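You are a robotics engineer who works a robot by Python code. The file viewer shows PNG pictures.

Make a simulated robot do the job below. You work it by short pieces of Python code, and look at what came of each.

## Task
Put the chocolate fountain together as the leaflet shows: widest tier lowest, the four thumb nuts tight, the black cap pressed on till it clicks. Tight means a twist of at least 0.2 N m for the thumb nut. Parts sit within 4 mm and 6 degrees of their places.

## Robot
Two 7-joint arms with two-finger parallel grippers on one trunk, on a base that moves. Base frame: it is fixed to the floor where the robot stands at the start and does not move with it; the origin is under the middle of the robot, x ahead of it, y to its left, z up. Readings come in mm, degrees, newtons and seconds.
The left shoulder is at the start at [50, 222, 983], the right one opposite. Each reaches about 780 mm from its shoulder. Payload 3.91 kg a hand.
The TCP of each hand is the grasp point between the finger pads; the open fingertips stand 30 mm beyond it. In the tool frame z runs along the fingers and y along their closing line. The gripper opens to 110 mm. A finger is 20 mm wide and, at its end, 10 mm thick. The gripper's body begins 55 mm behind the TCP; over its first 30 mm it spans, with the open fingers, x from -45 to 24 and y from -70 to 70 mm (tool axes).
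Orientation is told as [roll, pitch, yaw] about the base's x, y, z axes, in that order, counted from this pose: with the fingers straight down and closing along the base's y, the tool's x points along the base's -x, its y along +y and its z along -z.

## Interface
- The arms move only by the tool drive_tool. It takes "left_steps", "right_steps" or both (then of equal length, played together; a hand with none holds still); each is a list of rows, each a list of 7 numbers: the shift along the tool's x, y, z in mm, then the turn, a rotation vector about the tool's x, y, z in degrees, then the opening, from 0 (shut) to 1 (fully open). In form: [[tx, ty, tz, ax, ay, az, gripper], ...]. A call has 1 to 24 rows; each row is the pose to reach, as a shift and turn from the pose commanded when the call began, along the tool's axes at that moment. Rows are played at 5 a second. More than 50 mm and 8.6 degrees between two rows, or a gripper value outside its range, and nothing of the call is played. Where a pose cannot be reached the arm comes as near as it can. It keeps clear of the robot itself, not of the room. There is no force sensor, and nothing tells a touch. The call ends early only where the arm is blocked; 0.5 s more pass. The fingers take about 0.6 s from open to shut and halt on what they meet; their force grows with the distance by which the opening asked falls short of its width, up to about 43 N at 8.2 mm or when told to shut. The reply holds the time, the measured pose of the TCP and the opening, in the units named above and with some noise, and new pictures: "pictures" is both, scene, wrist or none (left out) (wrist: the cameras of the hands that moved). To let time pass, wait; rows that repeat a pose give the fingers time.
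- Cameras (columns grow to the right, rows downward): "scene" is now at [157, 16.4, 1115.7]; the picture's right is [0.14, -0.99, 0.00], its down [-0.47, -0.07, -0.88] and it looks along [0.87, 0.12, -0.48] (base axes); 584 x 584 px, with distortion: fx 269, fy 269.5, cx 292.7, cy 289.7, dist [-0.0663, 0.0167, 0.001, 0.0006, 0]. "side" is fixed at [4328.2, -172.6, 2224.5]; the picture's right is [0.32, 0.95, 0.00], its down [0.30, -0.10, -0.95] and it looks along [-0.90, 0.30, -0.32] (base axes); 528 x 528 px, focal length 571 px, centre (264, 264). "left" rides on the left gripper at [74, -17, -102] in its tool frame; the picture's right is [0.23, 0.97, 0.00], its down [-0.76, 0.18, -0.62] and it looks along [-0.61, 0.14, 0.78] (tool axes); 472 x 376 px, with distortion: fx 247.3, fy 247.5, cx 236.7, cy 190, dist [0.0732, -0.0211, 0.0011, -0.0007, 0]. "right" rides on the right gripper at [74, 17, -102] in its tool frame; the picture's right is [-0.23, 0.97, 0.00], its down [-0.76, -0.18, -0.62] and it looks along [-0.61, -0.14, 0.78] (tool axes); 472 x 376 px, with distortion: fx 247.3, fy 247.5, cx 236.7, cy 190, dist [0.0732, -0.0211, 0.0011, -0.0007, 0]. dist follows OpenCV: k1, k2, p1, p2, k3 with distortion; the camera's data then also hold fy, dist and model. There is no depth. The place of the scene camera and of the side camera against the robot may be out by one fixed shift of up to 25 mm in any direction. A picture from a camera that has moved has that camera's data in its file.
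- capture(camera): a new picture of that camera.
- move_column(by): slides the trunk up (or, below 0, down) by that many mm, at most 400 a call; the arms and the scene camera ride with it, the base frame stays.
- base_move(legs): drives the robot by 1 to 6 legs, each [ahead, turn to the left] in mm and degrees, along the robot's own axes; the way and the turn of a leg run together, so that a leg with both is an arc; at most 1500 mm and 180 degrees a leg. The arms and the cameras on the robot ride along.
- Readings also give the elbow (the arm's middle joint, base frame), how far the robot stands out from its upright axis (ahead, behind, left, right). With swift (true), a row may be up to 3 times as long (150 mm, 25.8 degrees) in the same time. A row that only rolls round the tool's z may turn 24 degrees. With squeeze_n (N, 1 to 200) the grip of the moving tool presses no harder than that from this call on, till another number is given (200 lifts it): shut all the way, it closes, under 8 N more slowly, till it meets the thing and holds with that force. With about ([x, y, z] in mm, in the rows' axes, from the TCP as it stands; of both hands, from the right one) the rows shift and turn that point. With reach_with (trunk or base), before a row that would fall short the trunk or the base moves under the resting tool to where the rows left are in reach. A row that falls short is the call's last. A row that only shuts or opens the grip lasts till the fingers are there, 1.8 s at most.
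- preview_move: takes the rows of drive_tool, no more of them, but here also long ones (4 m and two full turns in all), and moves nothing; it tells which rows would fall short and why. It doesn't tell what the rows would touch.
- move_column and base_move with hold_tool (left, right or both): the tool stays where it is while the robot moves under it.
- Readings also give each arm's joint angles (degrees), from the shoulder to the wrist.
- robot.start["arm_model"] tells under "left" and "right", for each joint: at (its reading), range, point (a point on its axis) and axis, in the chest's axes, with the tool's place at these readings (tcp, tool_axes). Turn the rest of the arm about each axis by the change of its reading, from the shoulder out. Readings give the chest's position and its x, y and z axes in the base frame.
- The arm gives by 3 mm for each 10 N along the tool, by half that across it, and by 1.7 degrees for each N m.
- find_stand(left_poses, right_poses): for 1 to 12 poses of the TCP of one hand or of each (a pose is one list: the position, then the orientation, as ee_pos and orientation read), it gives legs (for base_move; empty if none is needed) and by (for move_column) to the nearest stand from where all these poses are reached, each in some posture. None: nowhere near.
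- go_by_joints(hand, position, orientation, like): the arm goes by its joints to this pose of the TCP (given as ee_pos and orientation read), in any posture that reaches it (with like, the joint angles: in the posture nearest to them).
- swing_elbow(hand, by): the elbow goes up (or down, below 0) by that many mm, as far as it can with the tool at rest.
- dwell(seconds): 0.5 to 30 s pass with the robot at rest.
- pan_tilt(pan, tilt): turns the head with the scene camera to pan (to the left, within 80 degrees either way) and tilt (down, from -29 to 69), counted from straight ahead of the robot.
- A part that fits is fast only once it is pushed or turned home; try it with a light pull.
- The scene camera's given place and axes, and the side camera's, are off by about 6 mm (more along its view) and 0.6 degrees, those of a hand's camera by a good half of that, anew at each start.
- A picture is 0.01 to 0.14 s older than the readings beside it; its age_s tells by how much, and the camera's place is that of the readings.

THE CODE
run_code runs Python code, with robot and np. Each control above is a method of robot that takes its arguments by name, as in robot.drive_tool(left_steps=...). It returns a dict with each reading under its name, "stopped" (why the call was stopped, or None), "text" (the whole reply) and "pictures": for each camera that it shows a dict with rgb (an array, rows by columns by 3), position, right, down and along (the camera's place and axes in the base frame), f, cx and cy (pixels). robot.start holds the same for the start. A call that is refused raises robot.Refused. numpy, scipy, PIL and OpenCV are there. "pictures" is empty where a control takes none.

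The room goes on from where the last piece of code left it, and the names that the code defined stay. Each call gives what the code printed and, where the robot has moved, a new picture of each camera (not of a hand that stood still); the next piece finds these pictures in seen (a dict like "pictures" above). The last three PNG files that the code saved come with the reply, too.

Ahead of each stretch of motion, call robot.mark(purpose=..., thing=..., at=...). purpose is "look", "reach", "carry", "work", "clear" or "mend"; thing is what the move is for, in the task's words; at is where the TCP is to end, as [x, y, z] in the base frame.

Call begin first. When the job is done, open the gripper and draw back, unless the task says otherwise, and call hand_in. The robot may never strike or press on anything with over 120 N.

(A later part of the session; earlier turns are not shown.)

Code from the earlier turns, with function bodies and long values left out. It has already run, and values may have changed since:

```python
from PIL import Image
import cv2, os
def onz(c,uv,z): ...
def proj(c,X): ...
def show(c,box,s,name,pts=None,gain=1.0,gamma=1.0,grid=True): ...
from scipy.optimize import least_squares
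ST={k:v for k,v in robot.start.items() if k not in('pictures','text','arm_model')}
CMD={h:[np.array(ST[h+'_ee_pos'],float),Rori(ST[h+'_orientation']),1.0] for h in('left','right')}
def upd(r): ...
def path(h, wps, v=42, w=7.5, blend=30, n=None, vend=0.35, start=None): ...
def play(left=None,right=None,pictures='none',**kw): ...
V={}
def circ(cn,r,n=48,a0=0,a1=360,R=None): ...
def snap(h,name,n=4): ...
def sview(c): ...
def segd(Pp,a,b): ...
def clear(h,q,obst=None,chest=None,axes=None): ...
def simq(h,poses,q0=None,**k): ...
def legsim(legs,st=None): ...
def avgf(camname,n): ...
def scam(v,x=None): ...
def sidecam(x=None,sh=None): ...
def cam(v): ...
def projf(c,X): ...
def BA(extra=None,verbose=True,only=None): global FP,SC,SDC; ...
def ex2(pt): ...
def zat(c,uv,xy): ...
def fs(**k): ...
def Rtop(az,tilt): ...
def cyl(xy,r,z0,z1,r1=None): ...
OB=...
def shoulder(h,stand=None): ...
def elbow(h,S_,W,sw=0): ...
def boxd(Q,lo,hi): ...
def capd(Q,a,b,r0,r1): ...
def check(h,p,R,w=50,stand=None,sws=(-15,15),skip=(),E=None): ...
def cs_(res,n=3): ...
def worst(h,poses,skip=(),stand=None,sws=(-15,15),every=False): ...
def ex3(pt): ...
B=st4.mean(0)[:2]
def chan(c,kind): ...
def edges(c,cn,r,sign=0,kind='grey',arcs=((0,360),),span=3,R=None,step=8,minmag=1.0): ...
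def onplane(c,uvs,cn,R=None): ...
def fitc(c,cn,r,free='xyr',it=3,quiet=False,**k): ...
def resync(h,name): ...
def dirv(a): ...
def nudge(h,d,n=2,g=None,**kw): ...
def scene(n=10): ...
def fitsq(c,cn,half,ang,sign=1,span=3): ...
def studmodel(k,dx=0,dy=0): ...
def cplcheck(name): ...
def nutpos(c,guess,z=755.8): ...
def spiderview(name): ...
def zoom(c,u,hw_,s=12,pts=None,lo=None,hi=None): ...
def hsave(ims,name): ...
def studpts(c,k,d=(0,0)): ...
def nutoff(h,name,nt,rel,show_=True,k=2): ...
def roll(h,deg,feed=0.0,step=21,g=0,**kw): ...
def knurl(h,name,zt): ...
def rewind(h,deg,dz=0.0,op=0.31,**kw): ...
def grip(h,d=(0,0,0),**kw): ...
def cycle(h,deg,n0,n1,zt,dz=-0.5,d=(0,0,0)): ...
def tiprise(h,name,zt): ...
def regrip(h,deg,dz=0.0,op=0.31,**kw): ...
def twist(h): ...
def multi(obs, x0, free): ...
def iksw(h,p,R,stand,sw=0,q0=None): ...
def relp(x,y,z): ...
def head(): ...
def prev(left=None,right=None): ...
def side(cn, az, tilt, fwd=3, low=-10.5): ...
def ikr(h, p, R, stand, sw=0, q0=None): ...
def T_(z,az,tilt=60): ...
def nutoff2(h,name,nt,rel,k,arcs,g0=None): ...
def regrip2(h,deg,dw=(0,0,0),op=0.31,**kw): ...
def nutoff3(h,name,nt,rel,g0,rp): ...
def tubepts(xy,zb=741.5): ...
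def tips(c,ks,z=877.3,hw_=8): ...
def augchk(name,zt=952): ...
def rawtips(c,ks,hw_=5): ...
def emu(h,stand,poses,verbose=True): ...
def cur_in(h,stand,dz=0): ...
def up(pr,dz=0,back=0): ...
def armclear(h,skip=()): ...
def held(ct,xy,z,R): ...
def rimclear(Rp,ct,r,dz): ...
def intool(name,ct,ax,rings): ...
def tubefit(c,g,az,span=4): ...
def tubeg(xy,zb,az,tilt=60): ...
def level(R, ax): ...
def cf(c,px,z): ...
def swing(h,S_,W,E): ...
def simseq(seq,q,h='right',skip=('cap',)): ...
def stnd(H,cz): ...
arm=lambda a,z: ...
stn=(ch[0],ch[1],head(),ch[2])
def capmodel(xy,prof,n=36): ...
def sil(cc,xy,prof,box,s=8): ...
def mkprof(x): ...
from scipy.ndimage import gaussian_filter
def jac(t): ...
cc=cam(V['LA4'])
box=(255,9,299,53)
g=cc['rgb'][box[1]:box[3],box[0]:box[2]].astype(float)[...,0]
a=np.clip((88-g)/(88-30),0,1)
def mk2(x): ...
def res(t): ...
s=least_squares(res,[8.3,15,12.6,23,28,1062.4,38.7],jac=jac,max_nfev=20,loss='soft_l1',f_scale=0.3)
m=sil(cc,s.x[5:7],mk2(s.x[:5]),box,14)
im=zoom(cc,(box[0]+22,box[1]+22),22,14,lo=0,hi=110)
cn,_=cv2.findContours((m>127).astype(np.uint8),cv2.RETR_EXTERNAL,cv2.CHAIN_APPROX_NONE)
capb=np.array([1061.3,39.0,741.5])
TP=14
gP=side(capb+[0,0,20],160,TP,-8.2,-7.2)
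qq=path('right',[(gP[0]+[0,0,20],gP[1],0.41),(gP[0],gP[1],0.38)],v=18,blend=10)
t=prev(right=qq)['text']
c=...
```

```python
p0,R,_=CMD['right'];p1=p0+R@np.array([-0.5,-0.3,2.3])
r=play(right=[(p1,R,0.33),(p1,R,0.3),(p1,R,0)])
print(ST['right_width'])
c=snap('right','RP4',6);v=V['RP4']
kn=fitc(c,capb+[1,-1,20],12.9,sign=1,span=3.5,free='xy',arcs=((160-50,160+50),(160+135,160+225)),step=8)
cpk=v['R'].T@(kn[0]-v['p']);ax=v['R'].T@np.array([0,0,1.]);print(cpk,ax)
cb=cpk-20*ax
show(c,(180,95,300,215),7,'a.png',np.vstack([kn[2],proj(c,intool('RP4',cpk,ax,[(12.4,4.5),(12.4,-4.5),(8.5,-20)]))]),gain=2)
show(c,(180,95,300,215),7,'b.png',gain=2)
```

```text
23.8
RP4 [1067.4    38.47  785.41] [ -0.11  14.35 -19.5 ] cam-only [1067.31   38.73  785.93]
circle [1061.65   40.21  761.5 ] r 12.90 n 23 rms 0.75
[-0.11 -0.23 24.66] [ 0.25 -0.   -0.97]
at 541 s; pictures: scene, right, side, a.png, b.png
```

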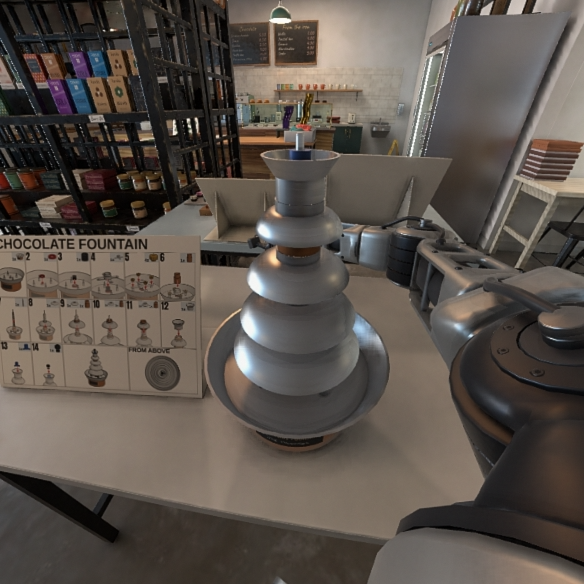

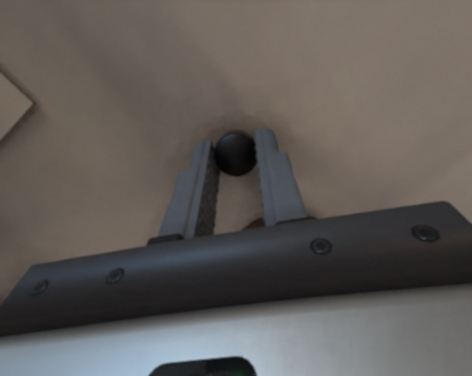

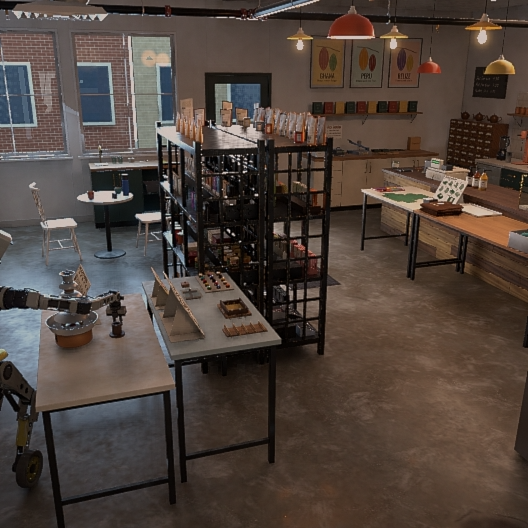

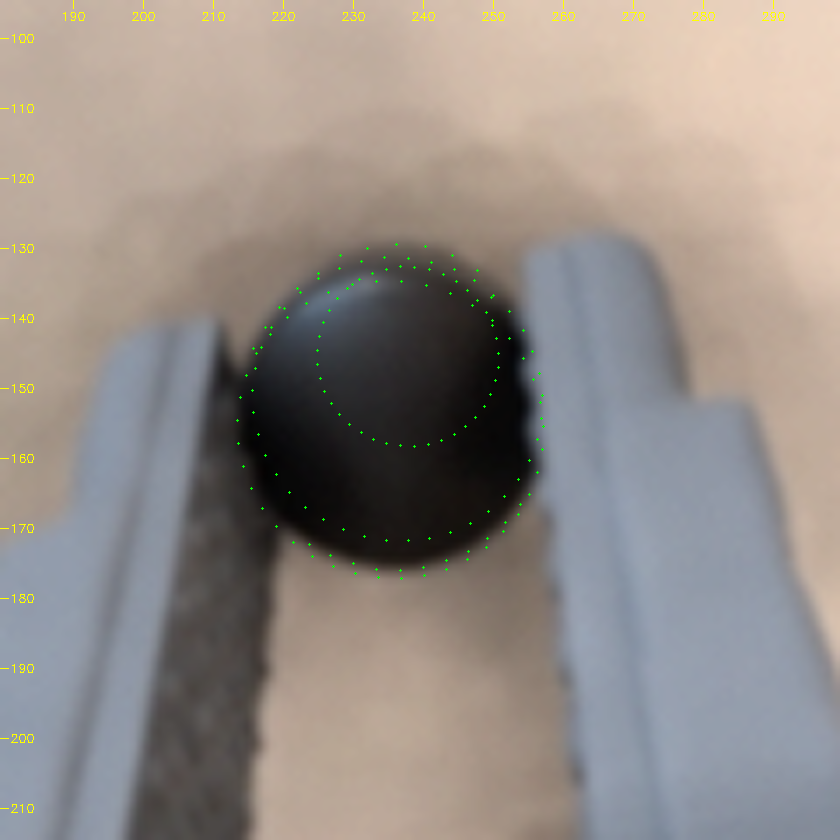

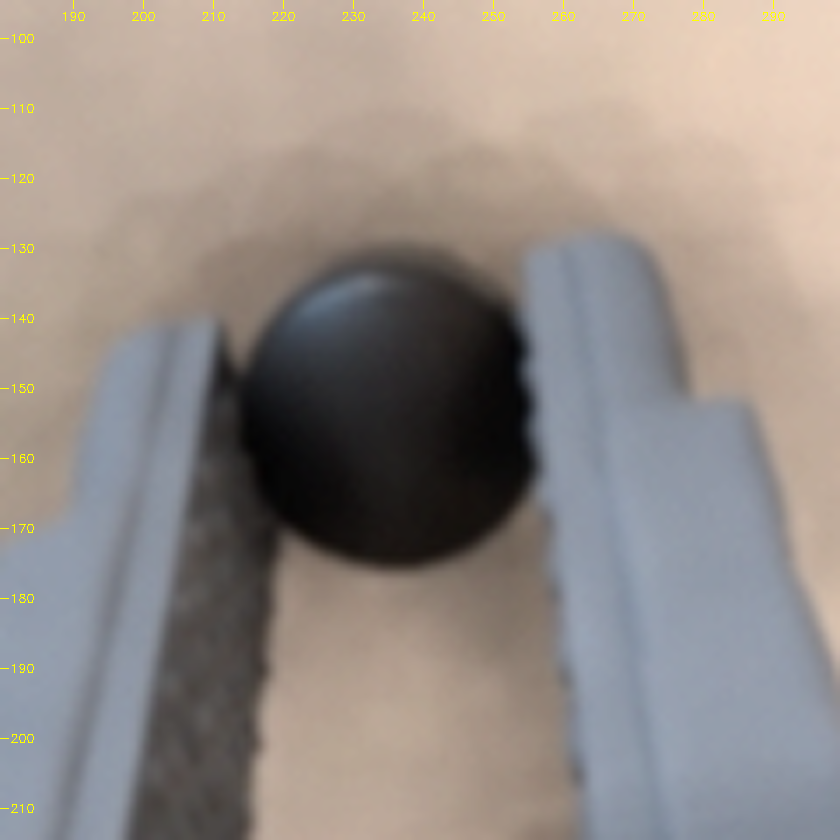

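```python
cpk=np.array([0.5,-0.1,24.5]);cb=cpk-20*ax;OB.pop('cap',None)
azP=138;R1=level(Rtop(azP,TP),ax);ch=ST['chest position'];st2=(ch[0],ch[1],head(),1238)
pS=v['p']+[0,0,1238-ch[2]];start=(pS,v['R'],0)
qq=path('right',[([1105,20,1060],None,0),([1150,-60,1235],Rtop(148,TP),0),([1172,-160,1262],R1,0),(*held(cb,B,1190,R1),0)],v=44,blend=45,start=start)
q=simseq([('u',(ch[0],ch[1],head(),z),v['p']+[0,0,z-ch[2]],v['R'],0.22) for z in (1110,1140,1180,1238)]+[('c',st2,p,R,0.22) for p,R,g in qq+[(*held(cb,B,1158,R1),0)]],np.array(ST['right_joint angles']),skip=())
for p,R,g in qq[-6:]: b=p+R@cb;print(b.round(0),round(np.hypot(*(b[:2]-B[:2]))))
```

```text
u [1067.   38.  807.] [ 56.  66. -61.  61. -96.  67. -16.] e0 sw -4 [1335. -154. 1040.] d524 pitch67 tier3:fore 28 bowl:body 31
u [1067.   38.  837.] [ 56.  66. -61.  61. -96.  67. -16.] e0 sw -4 [1335. -154. 1070.] d524 pitch67 tier3:fore 36 bowl:body 38
u [1067.   38.  877.] [ 56.  66. -61.  61. -96.  67. -16.] e0 sw -4 [1335. -154. 1110.] d524 pitch67 tier4:fore 43 crownT:upper 54
u [1067.   38.  935.] [ 56.  66. -61.  61. -96.  67. -16.] e0 sw -4 [1335. -154. 1168.] d524 pitch67 crownT:fore 53 tier4:fore 65
c [1075.   35.  959.] [ 57.  69. -60.  66. -96.  70. -14.] e0 sw -4 [1348. -152. 1179.] d513 pitch69 crownT:fore 61 tier4:fore 80
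c [1087.   29.  999.] [ 59.  74. -59.  72. -95.  74. -12.] e0 sw -6 [1367. -152. 1195.] d497 pitch74 crownT:fore 74 tube4:fore 101
c [1099.   23. 1039.] [ 62.  77. -57.  77. -94.  79. -11.] e0 sw -8 [1383. -153. 1208.] d484 pitch79 crownT:fore 88 tier4:body 108
c [1109.   12. 1077.] [ 65.  80. -55.  82. -94.  84.  -7.] e0 sw -10 [1396. -155. 1220.] d470 pitch84 crownT:body 100 tier4:body 104
c [1119.   -5. 1114.] [ 68.  83. -53.  87. -93.  90.  -1.] e0 sw -12 [1408. -158. 1229.] d453 pitch90 crownT:body 88 tier4:body 109
c [1129.  -22. 1152.] [ 71.  84. -51.  91. -93.  96.   4.] e0 sw -16 [1414. -160. 1236.] d439 pitch96 crownT:body 80 blueT:body 105
c [1138.  -39. 1189.] [ 75.  84. -48.  94. -92. 104.   9.] e0 sw -20 [1415. -160. 1240.] d429 pitch103 crownT:body 92 auger2:body 104
c [1148.  -58. 1224.] [ 80.  83. -45.  96. -92. 111.  15.] e0 sw -26 [1411. -159. 1243.] d421 pitch111 crownT:fing 110 auger2:body 114
c [1157.  -90. 1243.] [ 95.  85. -57. 103. -87. 114.  25.] e0 sw -26 [1420. -162. 1252.] d398 pitch114 crownT:fing 90 blueT:fing 112
c [1165. -130. 1254.] [ 149.   86. -109.  110.  -81.  114.   36.] e0 sw -24 [1434. -169. 1266.] d367 pitch115 crownT:fing 74 auger2:fing 82
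c [1172. -169. 1256.] [ 169.   86. -127.  118.  -76.  114.   47.] e3 sw -22 [1439. -172. 1272.] d335 pitch115 auger2:fing 57 blueT:fing 67
c [1174. -207. 1241.] [ 169.   87. -126.  127.  -72.  114.   56.] e0 sw -22 [1441. -172. 1266.] d298 pitch115 auger2:fing 34 blueT:fing 48
c [1174. -222. 1234.] [ 169.   87. -126.  130.  -71.  113.   59.] e0 sw -20 [1441. -172. 1266.] d284 pitch114 auger2:fing 29 blueT:fing 41
c [1174. -222. 1202.] [ 167.   92. -128.  134.  -76.  112.   59.] e0 sw -20 [1445. -172. 1240.] d264 pitch113 auger2:fing 8 blueT:fing 10
[1142.  -54. 1180.] 166
[1151.  -86. 1199.] 133
[1160. -126. 1210.] 93
[1167. -165. 1212.] 54
[1169. -203. 1197.] 15
[1169. -218. 1190.] 0
at 541 s; pictures: none, as the robot has not moved
```

```python
robot.mark(purpose='carry',thing='black cap',at=[float(x) for x in held(cb,B,1161,R1)[0]])
r=upd(robot.move_column(by=148));print(r.get('stopped'),ST['chest position'],ST['right_width'],ST['right_joint angles'])
c=snap('right','RP5',6);resync('right','RP5');armclear('right')
show(c,(180,95,300,215),6,'a.png',proj(c,intool('RP5',cpk,ax,[(12.6,4.5),(12.6,-4.5)])),gain=1.6)
qq=path('right',[([1105,20,1060],None,0),([1150,-60,1225],Rtop(150,TP),0),([1172,-160,1252],R1,0),(*held(cb,B,1190,R1),0)],v=44,blend=45)
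print(prev(right=qq+[(*held(cb,B,1158,R1),0)])['text'])
ch=ST['chest position'];st2=(ch[0],ch[1],head(),ch[2])
for sw in (-10,10,30): print(sw,[ikr('right',p,R,st2,sw,[70,100,-40,110,-70,90,20])[0] for p,R,g in (qq[0],qq[7],qq[-1])])
```

```text
None [1262.8, -662.7, 1236.0] 23.7 [55.3, 66.0, -60.9, 62.0, -96.5, 67.2, -15.6]
RP5 [1067.7    37.87  933.1 ] [ -0.06  14.35 -19.46] cam-only [1068.01   37.44  932.41]
elbow [1336.  -152.8 1165.8] d523 pitch67 crownT:fore 54 tier4:fore 65 tube4:fore 75 auger2:fore 78 forearm-table 329
PREVIEW every row is in reach
every row is in reach
-10 [array([  50.,   67.,  -50.,   66., -101.,   73.,  -14.]), array([ 134.,   86., -105.,   97.,  -87.,  105.,   13.]), array([ 28., 101.,  11., 130., -68., 104.,  56.])]
10 [array([ 79.,  71., -93.,  66., -84.,  62., -14.]), array([ 153.,   85., -126.,   97.,  -85.,  103.,   13.]), array([ 32., 119.,  -2., 130., -60.,  88.,  48.])]
30 [array([  93.,   70., -115.,   66.,  -76.,   56.,  -15.]), array([ 170.,   83., -145.,   97.,  -83.,  100.,   13.]), array([ 30., 137.,  -9., 130., -51.,  73.,  37.])]
at 544 s; pictures: scene, right, left, side, a.png
```

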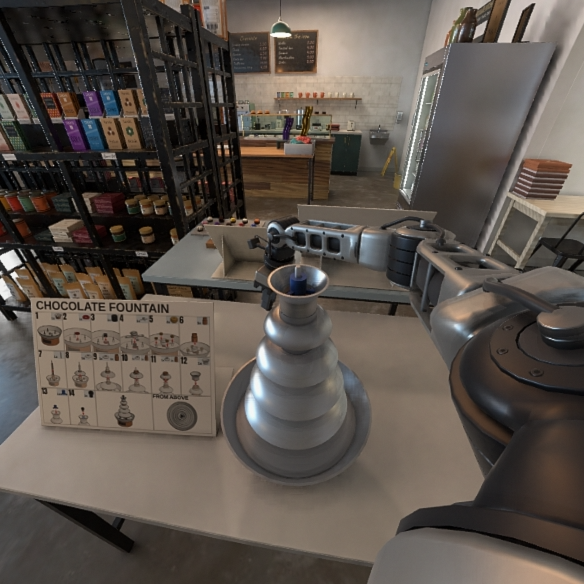

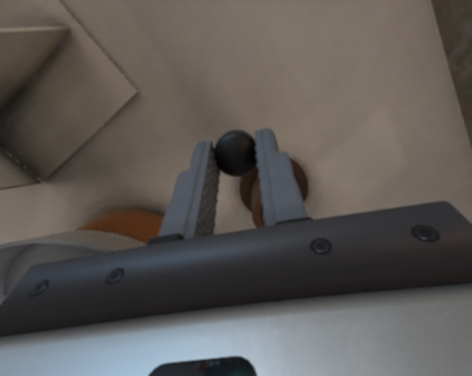

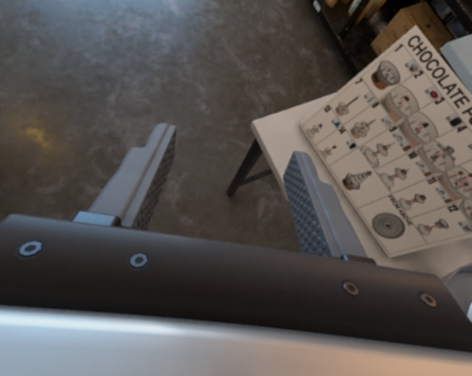

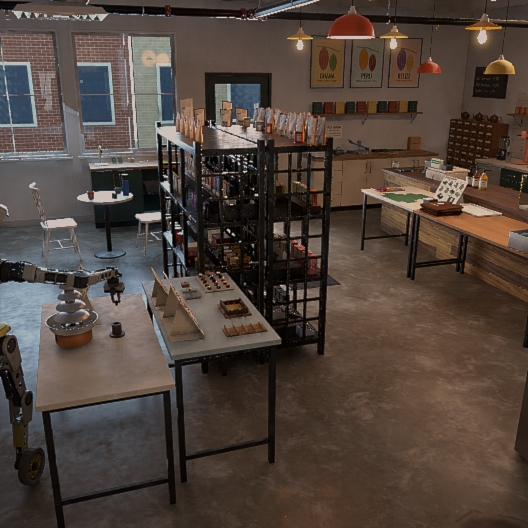

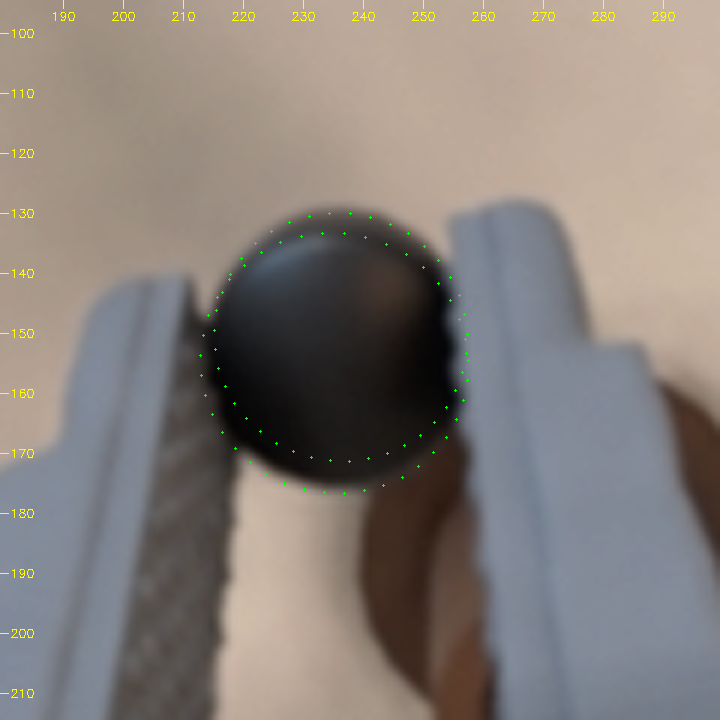

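```python
r=play(right=qq)
c=snap('right','RP6',8);v=V['RP6'];b=v['p']+v['R']@cb;print(ST['right_width'],b,v['R']@ax,ST['right_joint angles']);armclear('right')
show(c,(170,70,310,210),6,'a.png',np.vstack([proj(c,intool('RP6',cpk,ax,[(12.6,4.5)])),proj(c,circ([B[0],B[1],1155],37,40)),proj(c,circ([B[0],B[1],1160.6],11,20))]),gain=1.5)
cs=scene(6);u=proj(cs,np.array([B[0],B[1],1180]))
show(cs,(u[0]-40,u[1]-45,u[0]+40,u[1]+35),10,'b.png',np.vstack([proj(cs,intool('RP6',cpk,ax,[(8.5,-20),(13,-4.5)])),proj(cs,np.array([B[0],B[1],1174.3]))]),gain=1.4)
```

```text
RP6 [1173.99 -223.89 1234.37] [ -0.27  13.92 -42.26] cam-only [1173.68 -224.38 1234.15]
23.7 [1169.2  -219.9  1190.72] [-0.    0.01  1.  ] [138.3, 87.9, -94.9, 130.6, -71.1, 113.8, 60.3]
elbow [1438.6 -168.9 1265.8] d282 pitch115 auger2:fing 30 blueT:fing 42 crownT:fing 50 tube4:fing 76 forearm-table 459
at 548 s; pictures: scene, right, side, a.png, b.png
```

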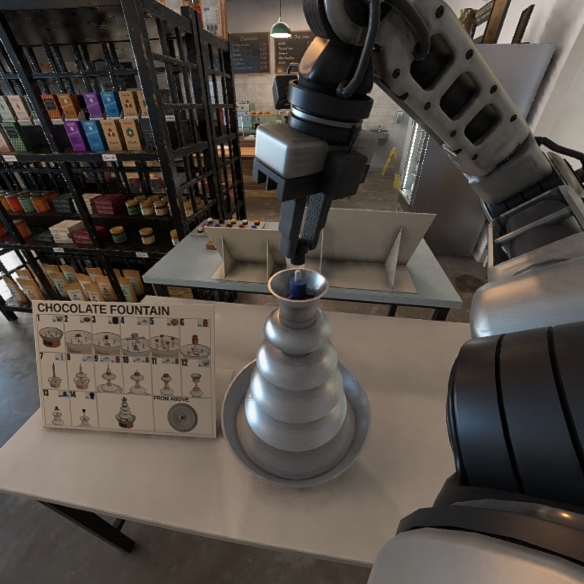

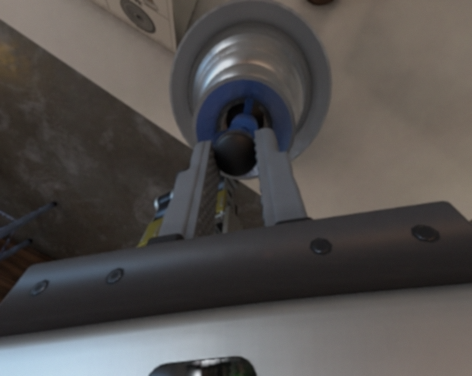

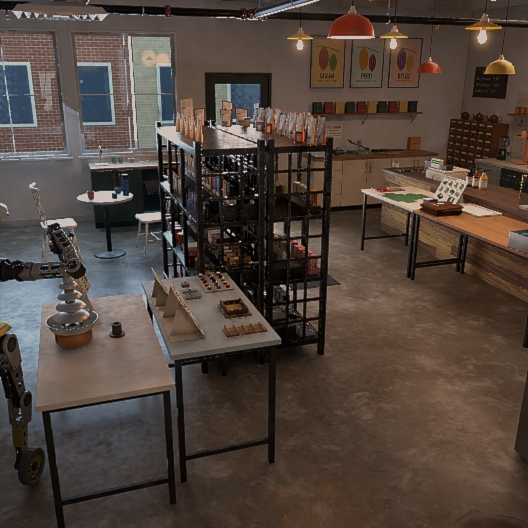

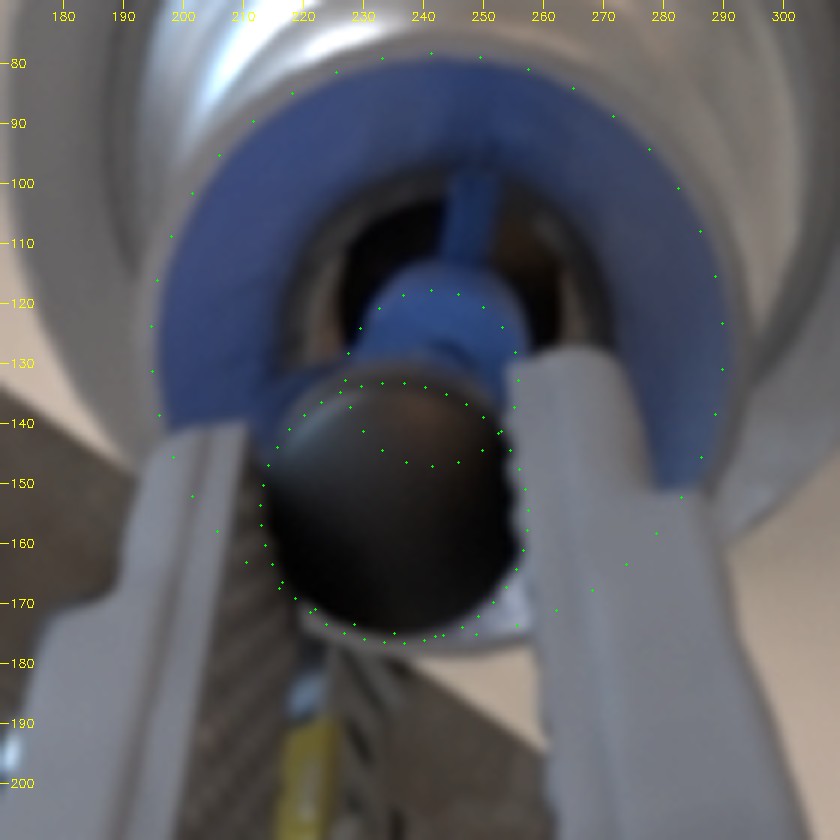

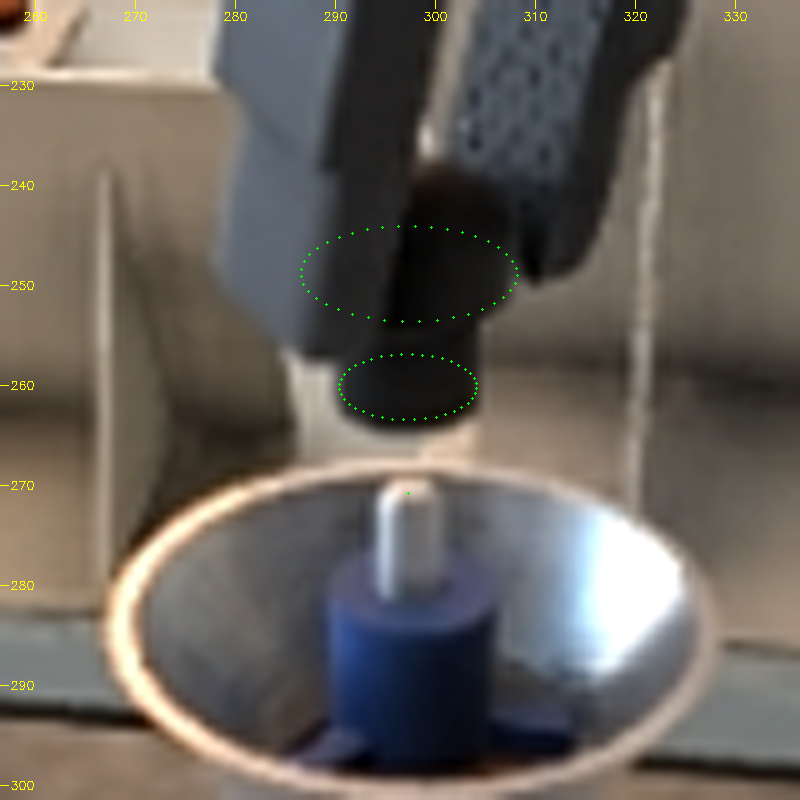

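```python
c9=cam(V['RL9'])
rm9=fitc(c9,[1168.3,-217.9,1155],37.1,sign=-1,kind='blue',span=2.5,free='xyr',arcs=((75,235),),step=4)
hb9=fitc(c9,onz(c9,(238.2,131.3),1160.6),11,sign=-1,kind='blue',span=2,free='xyr',step=10)
pin9=onz(c9,(234.3,129.0),1174.3);print('pin',pin9,pin9-rm9[0],hb9[0]-rm9[0])
rm=fitc(c,[B[0],B[1],1155],37.1,sign=-1,kind='blue',span=3,free='xyr',arcs=((50,230),),step=4)
print('cap bottom',b,'pin est',rm[0]+pin9-rm9[0])
im=show(c9,(218,112,258,152),12,None,np.vstack([hb9[2],proj(c9,circ(pin9,3.75,16))]),gain=1.5)
im2=show(c,(190,70,310,190),4,None,np.vstack([rm[2],proj(c,circ(rm[0]+hb9[0]-rm9[0],4.4,16)),proj(c,circ(rm[0]+hb9[0]-rm9[0]-[0,0,23],11,24))]),gain=1.5)
Image.fromarray(np.hstack([im,im2])).save('a.png')
```

```text
circle [1168.82 -218.12 1155.  ] r 36.99 n 40 rms 0.07
circle [1169.17 -217.41 1160.6 ] r 11.20 n 36 rms 0.17
pin [1168.71 -218.02 1174.3 ] [-0.11  0.1  19.3 ] [0.35 0.7  5.6 ]
circle [1170.41 -218.12 1155.  ] r 37.16 n 45 rms 0.11
cap bottom [1169.2  -219.9  1190.72] pin est [1170.3  -218.03 1174.3 ]
at 548 s; pictures: a.png
```

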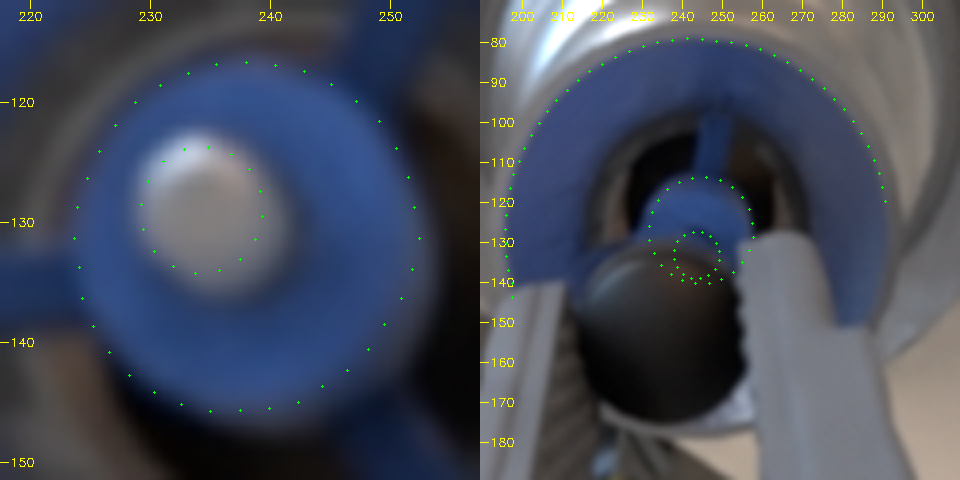

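```python
r=nudge('right',[0.4,1.6,-11],n=3)
c=snap('right','RP7',8);v=V['RP7'];b=v['p']+v['R']@cb;print(ST['right_width'],b,v['R']@ax,ST['right_joint angles'],CMD['right'][0]+CMD['right'][1]@cb)
rm=fitc(c,[B[0]+1,B[1],1155],37.1,sign=-1,kind='blue',span=3,free='xyr',arcs=((50,230),),step=4)
print('err',rm[0]+[-0.1,0.1,0]-b)
cs=scene(10);u=proj(cs,np.array([B[0],B[1],1178]))
show(cs,(u[0]-22,u[1]-22,u[0]+22,u[1]+22),18,'b.png',np.vstack([proj(cs,intool('RP7',cpk,ax,[(8.5,-20)])),proj(cs,circ([B[0],B[1],1160.6],11,20))]),gain=1.6)
```

```text
RP7 [1173.55 -222.75 1226.04] [ -0.23  13.99 -42.26] cam-only [1174.11 -223.   1226.09]
23.7 [1168.74 -218.7  1182.39] [-0.    0.01  1.  ] [136.9, 89.1, -95.2, 131.7, -72.6, 112.6, 59.8] [1169.62 -216.55 1179.  ]
circle [1170.42 -218.23 1155.  ] r 37.38 n 45 rms 0.31
err [  1.58   0.57 -27.39]
at 549 s; pictures: scene, right, left, side, b.png
```

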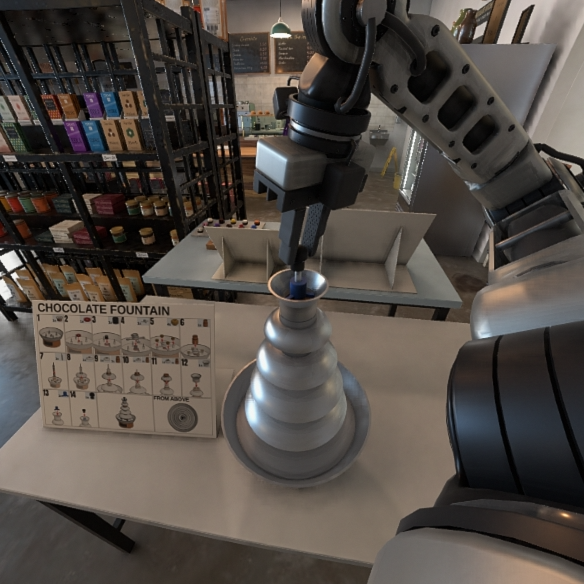

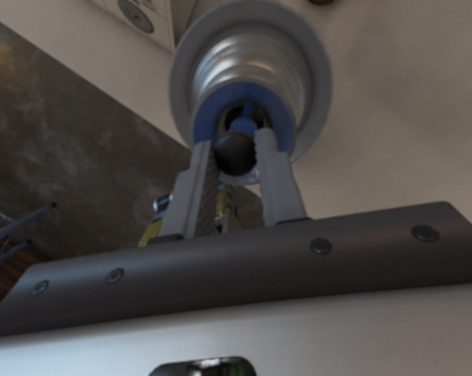

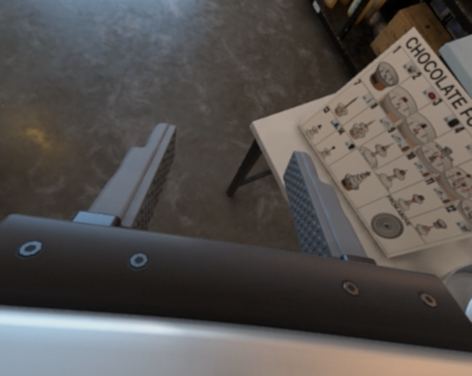

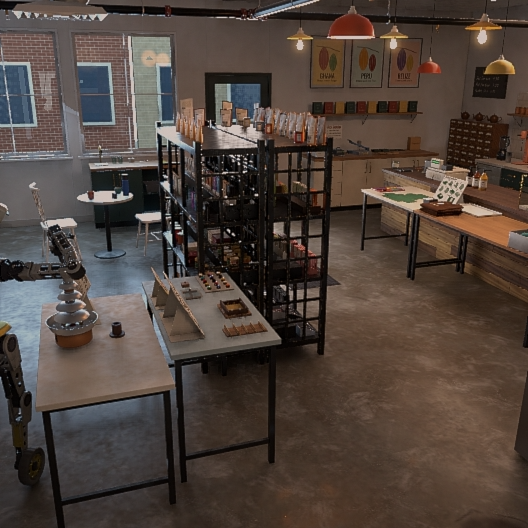

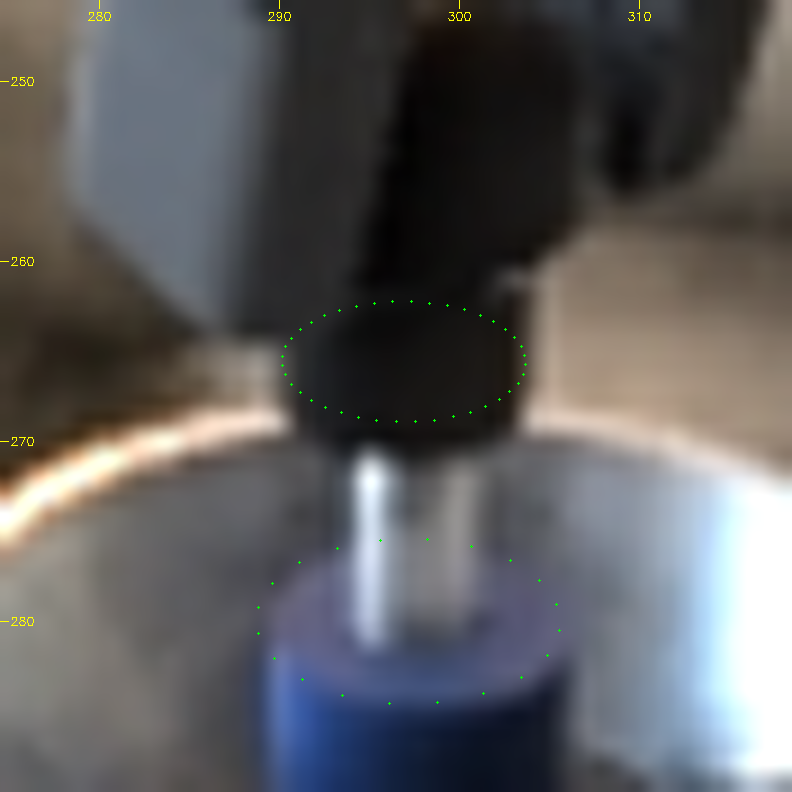

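```python
p0,R,_=CMD['right'];p0=p0+np.array([1.0,0.4,0])
zs=[0.7,2,3.5,5,6.5,8,10]
r=play(right=[(p0-[0,0,z],R,0) for z in zs])
def capstate(nm):
    global c,v,b,cs
    c=snap('right',nm,8);v=V[nm];b=v['p']+v['R']@cb;print('w',ST['right_width'],'bottom',b,'axis',v['R']@ax,'cmd',CMD['right'][0]+CMD['right'][1]@cb,ST['chest position'])
    rm=fitc(c,[B[0]+1,B[1],1155],37.1,sign=0,kind='grey',span=2.5,free='xyr',arcs=((80,200),),step=4)
    print('err',rm[0]-b)
    cs=scene(10);V['S_'+nm]=cs;u=proj(cs,np.array([B[0],B[1],1174]))
    im=show(cs,(u[0]-22,u[1]-22,u[0]+22,u[1]+22),14,None,np.vstack([proj(cs,intool(nm,cpk,ax,[(8.5,-20)]))]),gain=1.8,gamma=0.8)
    im2=show(c,(192,104,280,192),7,None,proj(c,intool(nm,cpk,ax,[(12.6,4.5),(12.6,-4.5)])),gain=1.6)
    Image.fromarray(np.hstack([im[:616],im2[:616]])).save('b.png')
capstate('RP8')
```

```text
RP8 [1174.41 -220.83 1213.49] [ -0.24  14.   -42.17] cam-only [1174.33 -220.66 1212.77]
w 23.7 bottom [1169.58 -216.79 1169.84] axis [-0.    0.01  1.  ] cmd [1170.62 -216.15 1169.  ] [1262.8, -663.7, 1242.9]
circle [1170.56 -217.78 1155.  ] r 36.99 n 30 rms 0.05
err [  0.97  -0.99 -14.84]
at 551 s; pictures: scene, right, side, b.png
```

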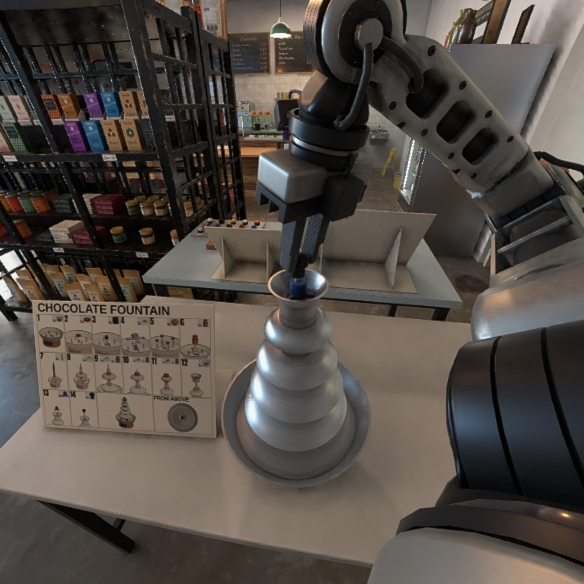

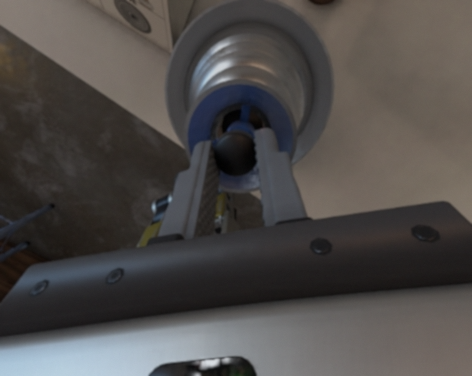

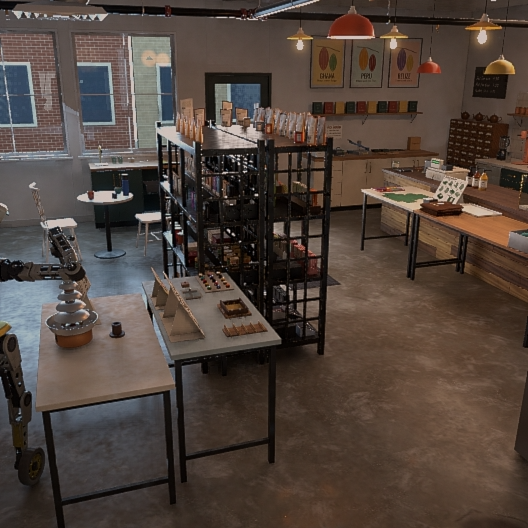

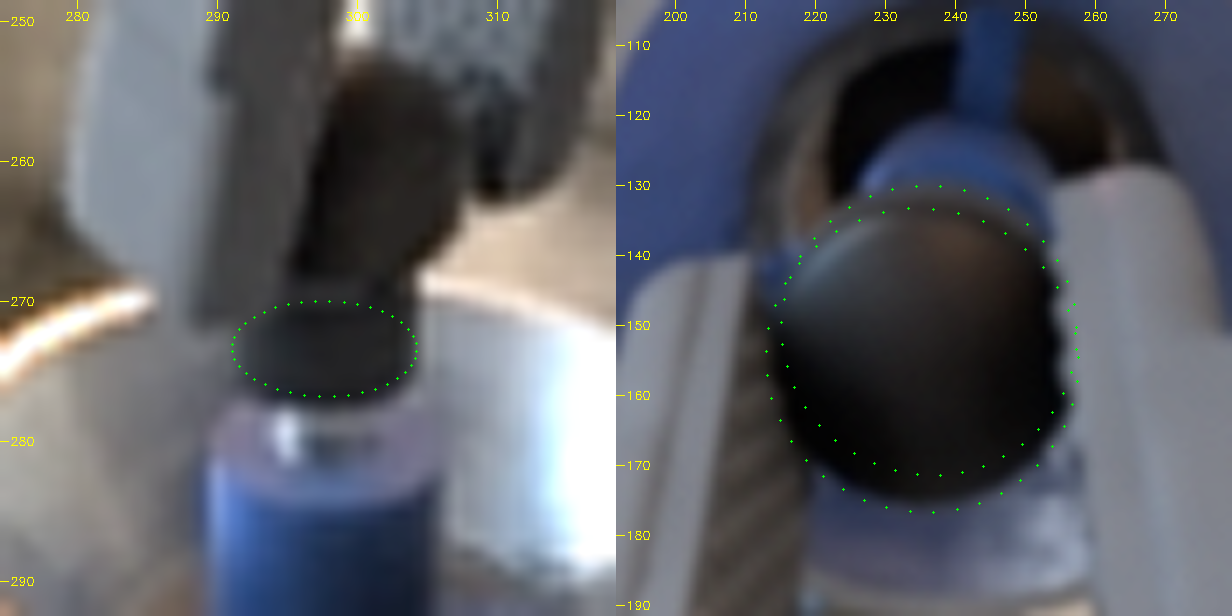

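```python
robot.mark(purpose='work',thing='black cap',at=[float(x) for x in held(cb,B,1161,R1)[0]])
p0,R,_=CMD['right'];p0=p0+np.array([0.4,-0.5,0])
r=play(right=[(p0-[0,0,z],R,0) for z in (2,4.5,7,9,11)])
capstate('RP9')
```

```text
RP9 [1174.   -221.27 1208.24] [ -0.13  14.48 -42.27] cam-only [1174.09 -220.93 1207.68]
w 23.7 bottom [1168.96 -216.91 1164.64] axis [ 0. -0.  1.] cmd [1171.02 -216.65 1158.  ] [1262.6, -663.8, 1243.4]
circle [1169.81 -217.63 1155.  ] r 37.17 n 30 rms 0.04
err [ 0.84 -0.72 -9.64]
at 552 s; pictures: scene, right, side, b.png
```

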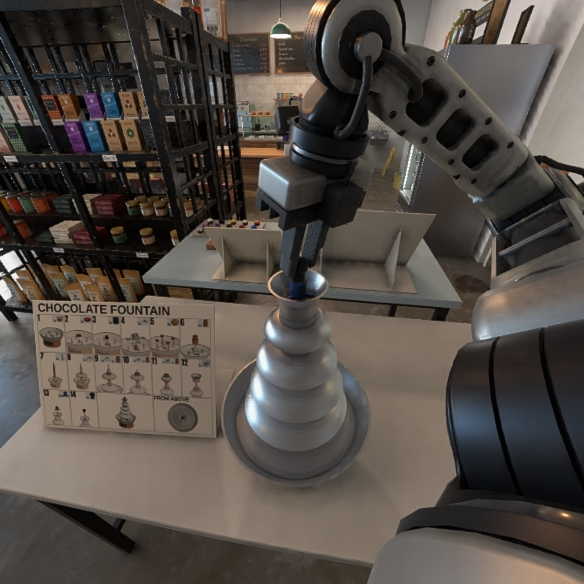

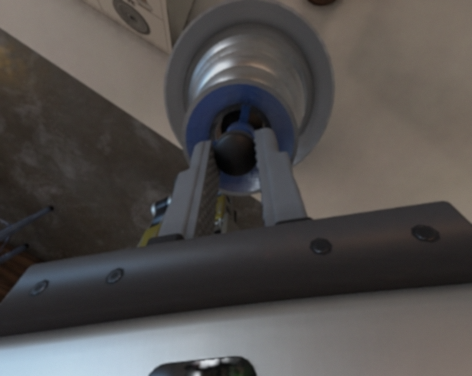

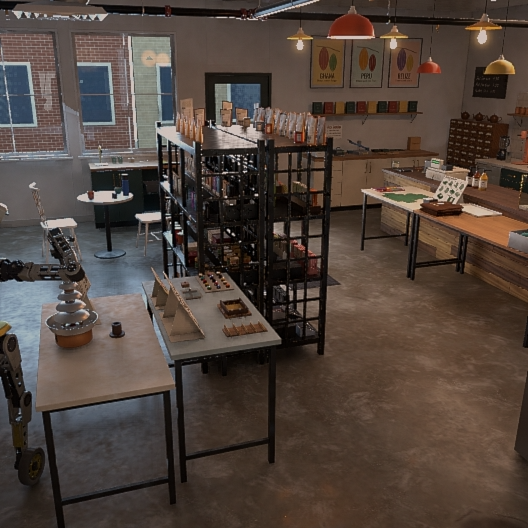

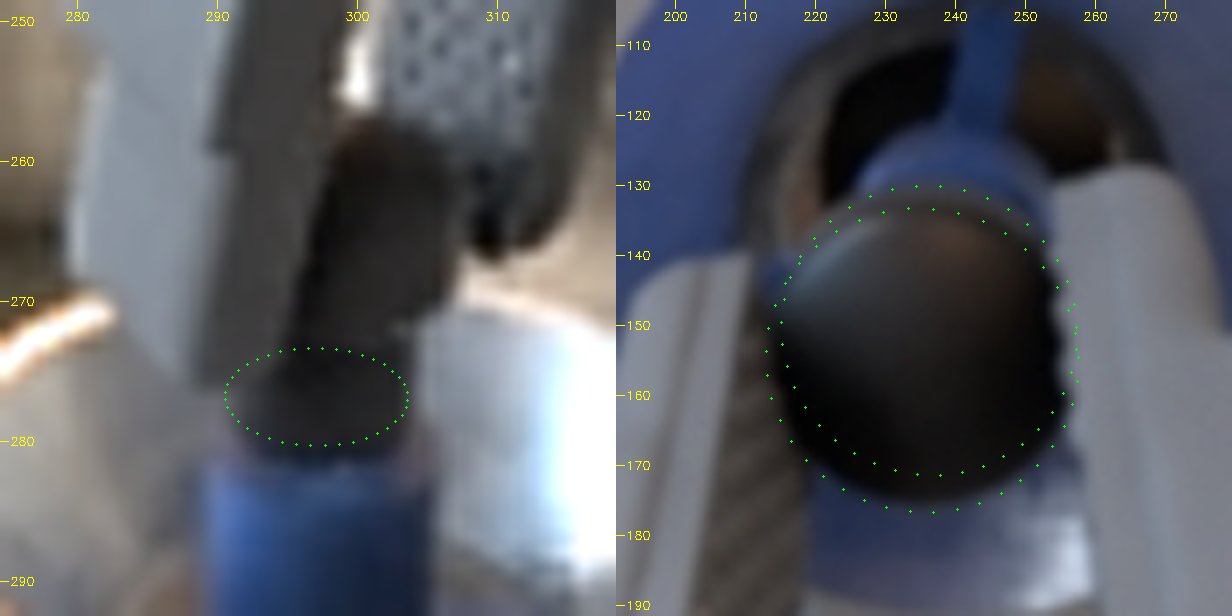

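```python
p0,R,_=CMD['right']
r=play(right=[(p0-[0,0,z],R,0) for z in (2,4,5,5)])
capstate('RP10')
```

```text
RP10 [1174.57 -222.28 1208.18] [ -0.03  15.06 -42.36] cam-only [1174.74 -221.76 1208.06]
w 23.7 bottom [1169.27 -217.57 1164.65] axis [ 0.01 -0.01  1.  ] cmd [1171.02 -216.65 1153.  ] [1262.9, -665.9, 1241.5]
circle [1170.05 -217.41 1155.  ] r 37.10 n 30 rms 0.05
err [ 0.78  0.15 -9.65]
at 553 s; pictures: scene, side, b.png
```

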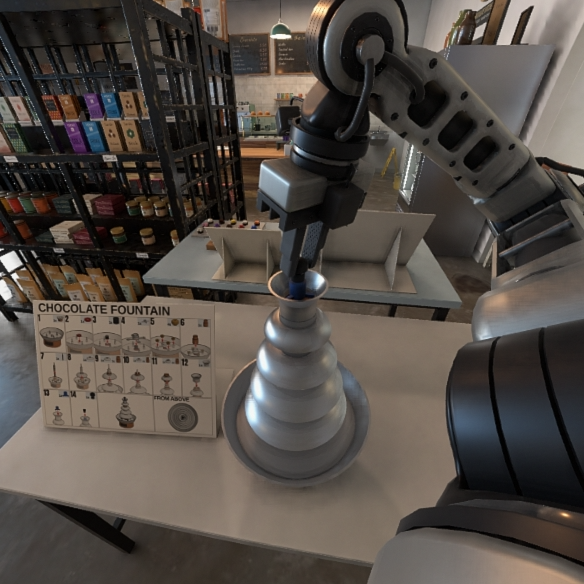

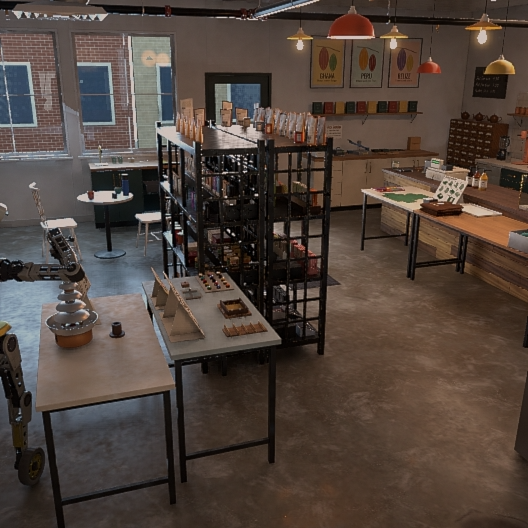

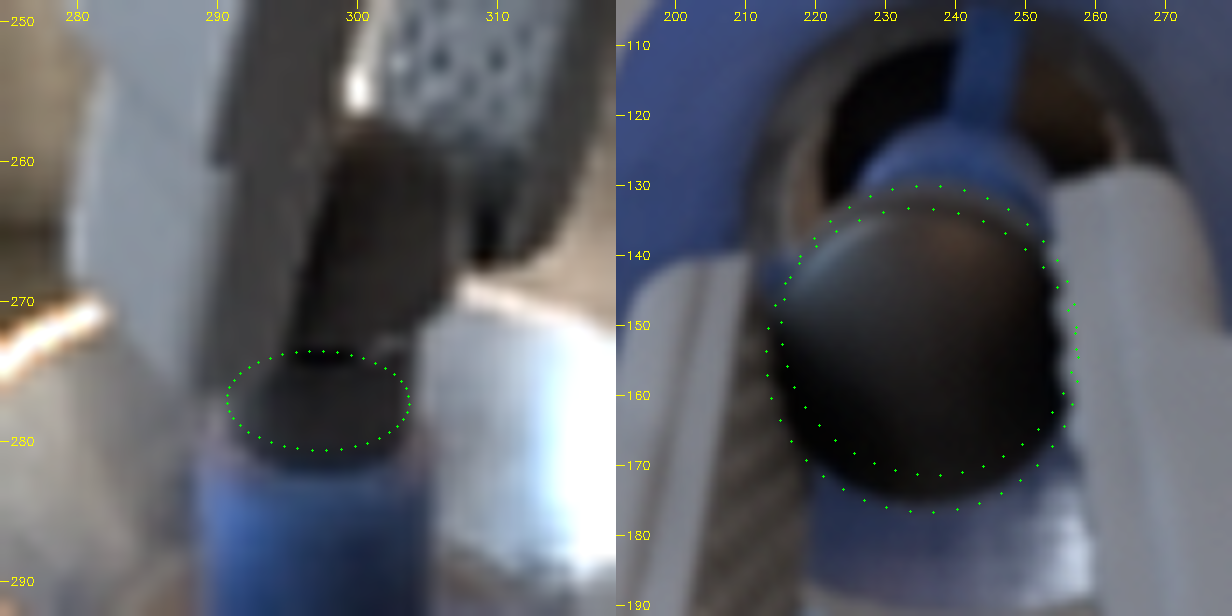

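```python
def fimg(n=24):
    cc=avgf('right',n);return cc
F0=fimg()
print(F0.keys())
def hi(F,box,s,lo,hi_,g=0.7):
    x0,y0,x1,y1=box;im=F['f32'][y0:y1,x0:x1];im=np.clip((im-lo)/(hi_-lo),0,1)**g*255
    full=np.zeros(F['rgb'].shape,np.uint8);full[y0:y1,x0:x1]=im.astype(np.uint8);return show(dict(rgb=full),box,s,None)
im=hi(F0,(208,98,278,158),13,2,50)
Image.fromarray(im).save('a.png')
```

```text
dict_keys(['position', 'right', 'down', 'along', 'f', 'cx', 'cy', 'fy', 'dist', 'model', 'age_s', 'rgb', 'f32'])
at 553 s; pictures: a.png
```

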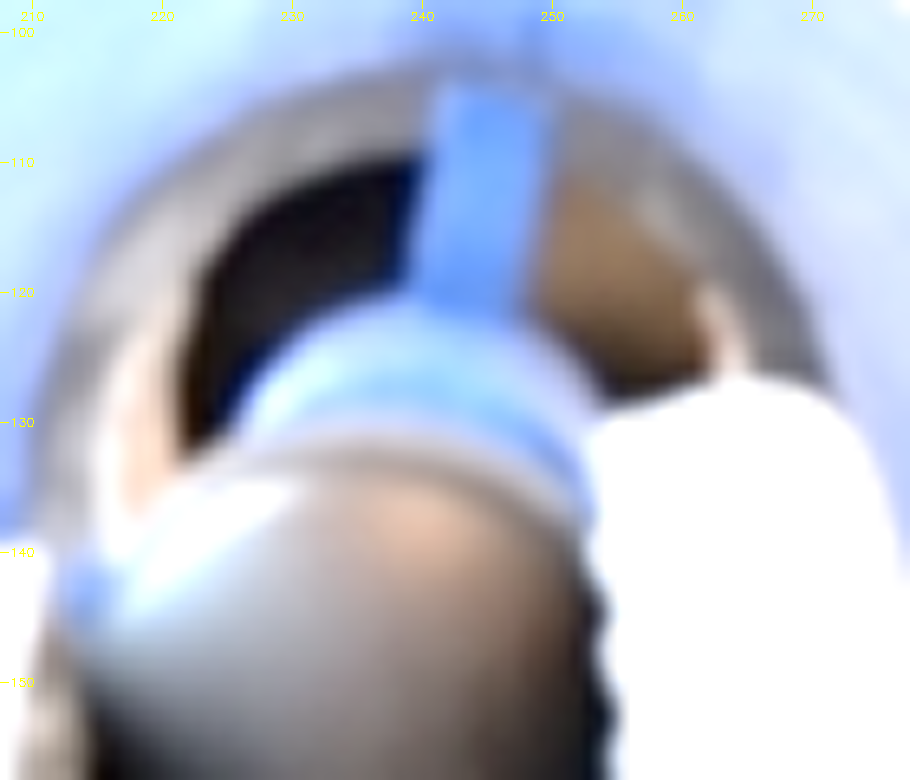

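```python
c5=cam(V['RK5'])
for uv in ((238.5,157.5),(233.3,149)):
    P_=onz(c5,uv,1124);d_=P_[:2]-[1169.8,-218.1];print(np.hypot(*d_),np.degrees(np.arctan2(d_[1],d_[0])))
F0=fimg(60)
im=hi(F0,(214,104,268,140),18,3,16,1.0)
c=cam(V['RP10'])
az_e=np.degrees(np.arctan2(d_[1],d_[0]))
e_=np.array([[1170.05,-217.4,1124]])+np.array([[r_] for r_ in (9,12,15,17.5)])*dirv(az_e)
print(proj(c,e_))
print(proj(c,e_+[0,0,0]) , proj(c,circ([1170.05,-217.4,1124],17.5,12)))
Image.fromarray(im).save('a.png')
print(F0['f32'][110:134:2,220:242:2].mean(2).round(1))
```

```text
9.654261774082249 -171.09201444721458
16.919505450156464 -178.03715126243094
[[232.19 126.86]
 [229.01 124.71]
 [225.82 122.53]
 [223.14 120.71]]
[[232.19 126.86]
 [229.01 124.71]
 [225.82 122.53]
 [223.14 120.71]] [[259.06 145.91]
 [263.36 135.42]
 [261.87 123.91]
 [254.72 114.6 ]
 [243.78 110.31]
 [232.27 112.36]
 [223.55 120.06]
 [219.96 131.02]
 [222.19 142.14]
 [229.38 150.59]
 [239.61 154.43]
 [250.38 152.76]]
[[34.4 28.2 26.6 28.3 26.1 24.2 21.7 14.4  8.9  7.2 15. ]
 [29.  29.4 30.2 28.5 20.4 10.5  4.4  3.2  3.1  3.6 17.9]
 [34.1 33.9 31.9 18.   5.   3.1  3.1  3.3  3.7  4.5 23. ]
 [39.1 35.9 25.8  4.9  3.6  3.7  3.5  3.9  4.   6.3 28.2]
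 [39.5 30.6  8.6  3.4  4.3  4.6  4.7  4.9  5.   8.2 27.6]
 [40.5 25.9  3.5  4.1  5.1  5.4  6.1  7.6 12.5 21.  29.9]
 [41.6 21.4  3.6  4.4  5.9  7.4 17.9 30.1 37.8 40.6 39.6]
 [38.3 11.2  3.4  3.8  6.5 24.  44.6 47.9 47.8 47.2 46.3]
 [33.2  5.6  3.4  4.4 23.5 49.7 56.7 51.6 47.6 46.4 45.5]
 [33.1  4.8  3.8 12.5 51.9 59.  48.8 46.1 43.1 42.5 42. ]
 [35.4  5.4  4.4 29.6 52.4 46.9 43.7 43.4 42.2 41.9 41.2]
 [39.2 13.3 26.4 41.6 43.5 40.  37.3 34.8 33.1 34.3 35. ]]
at 553 s; pictures: a.png
```

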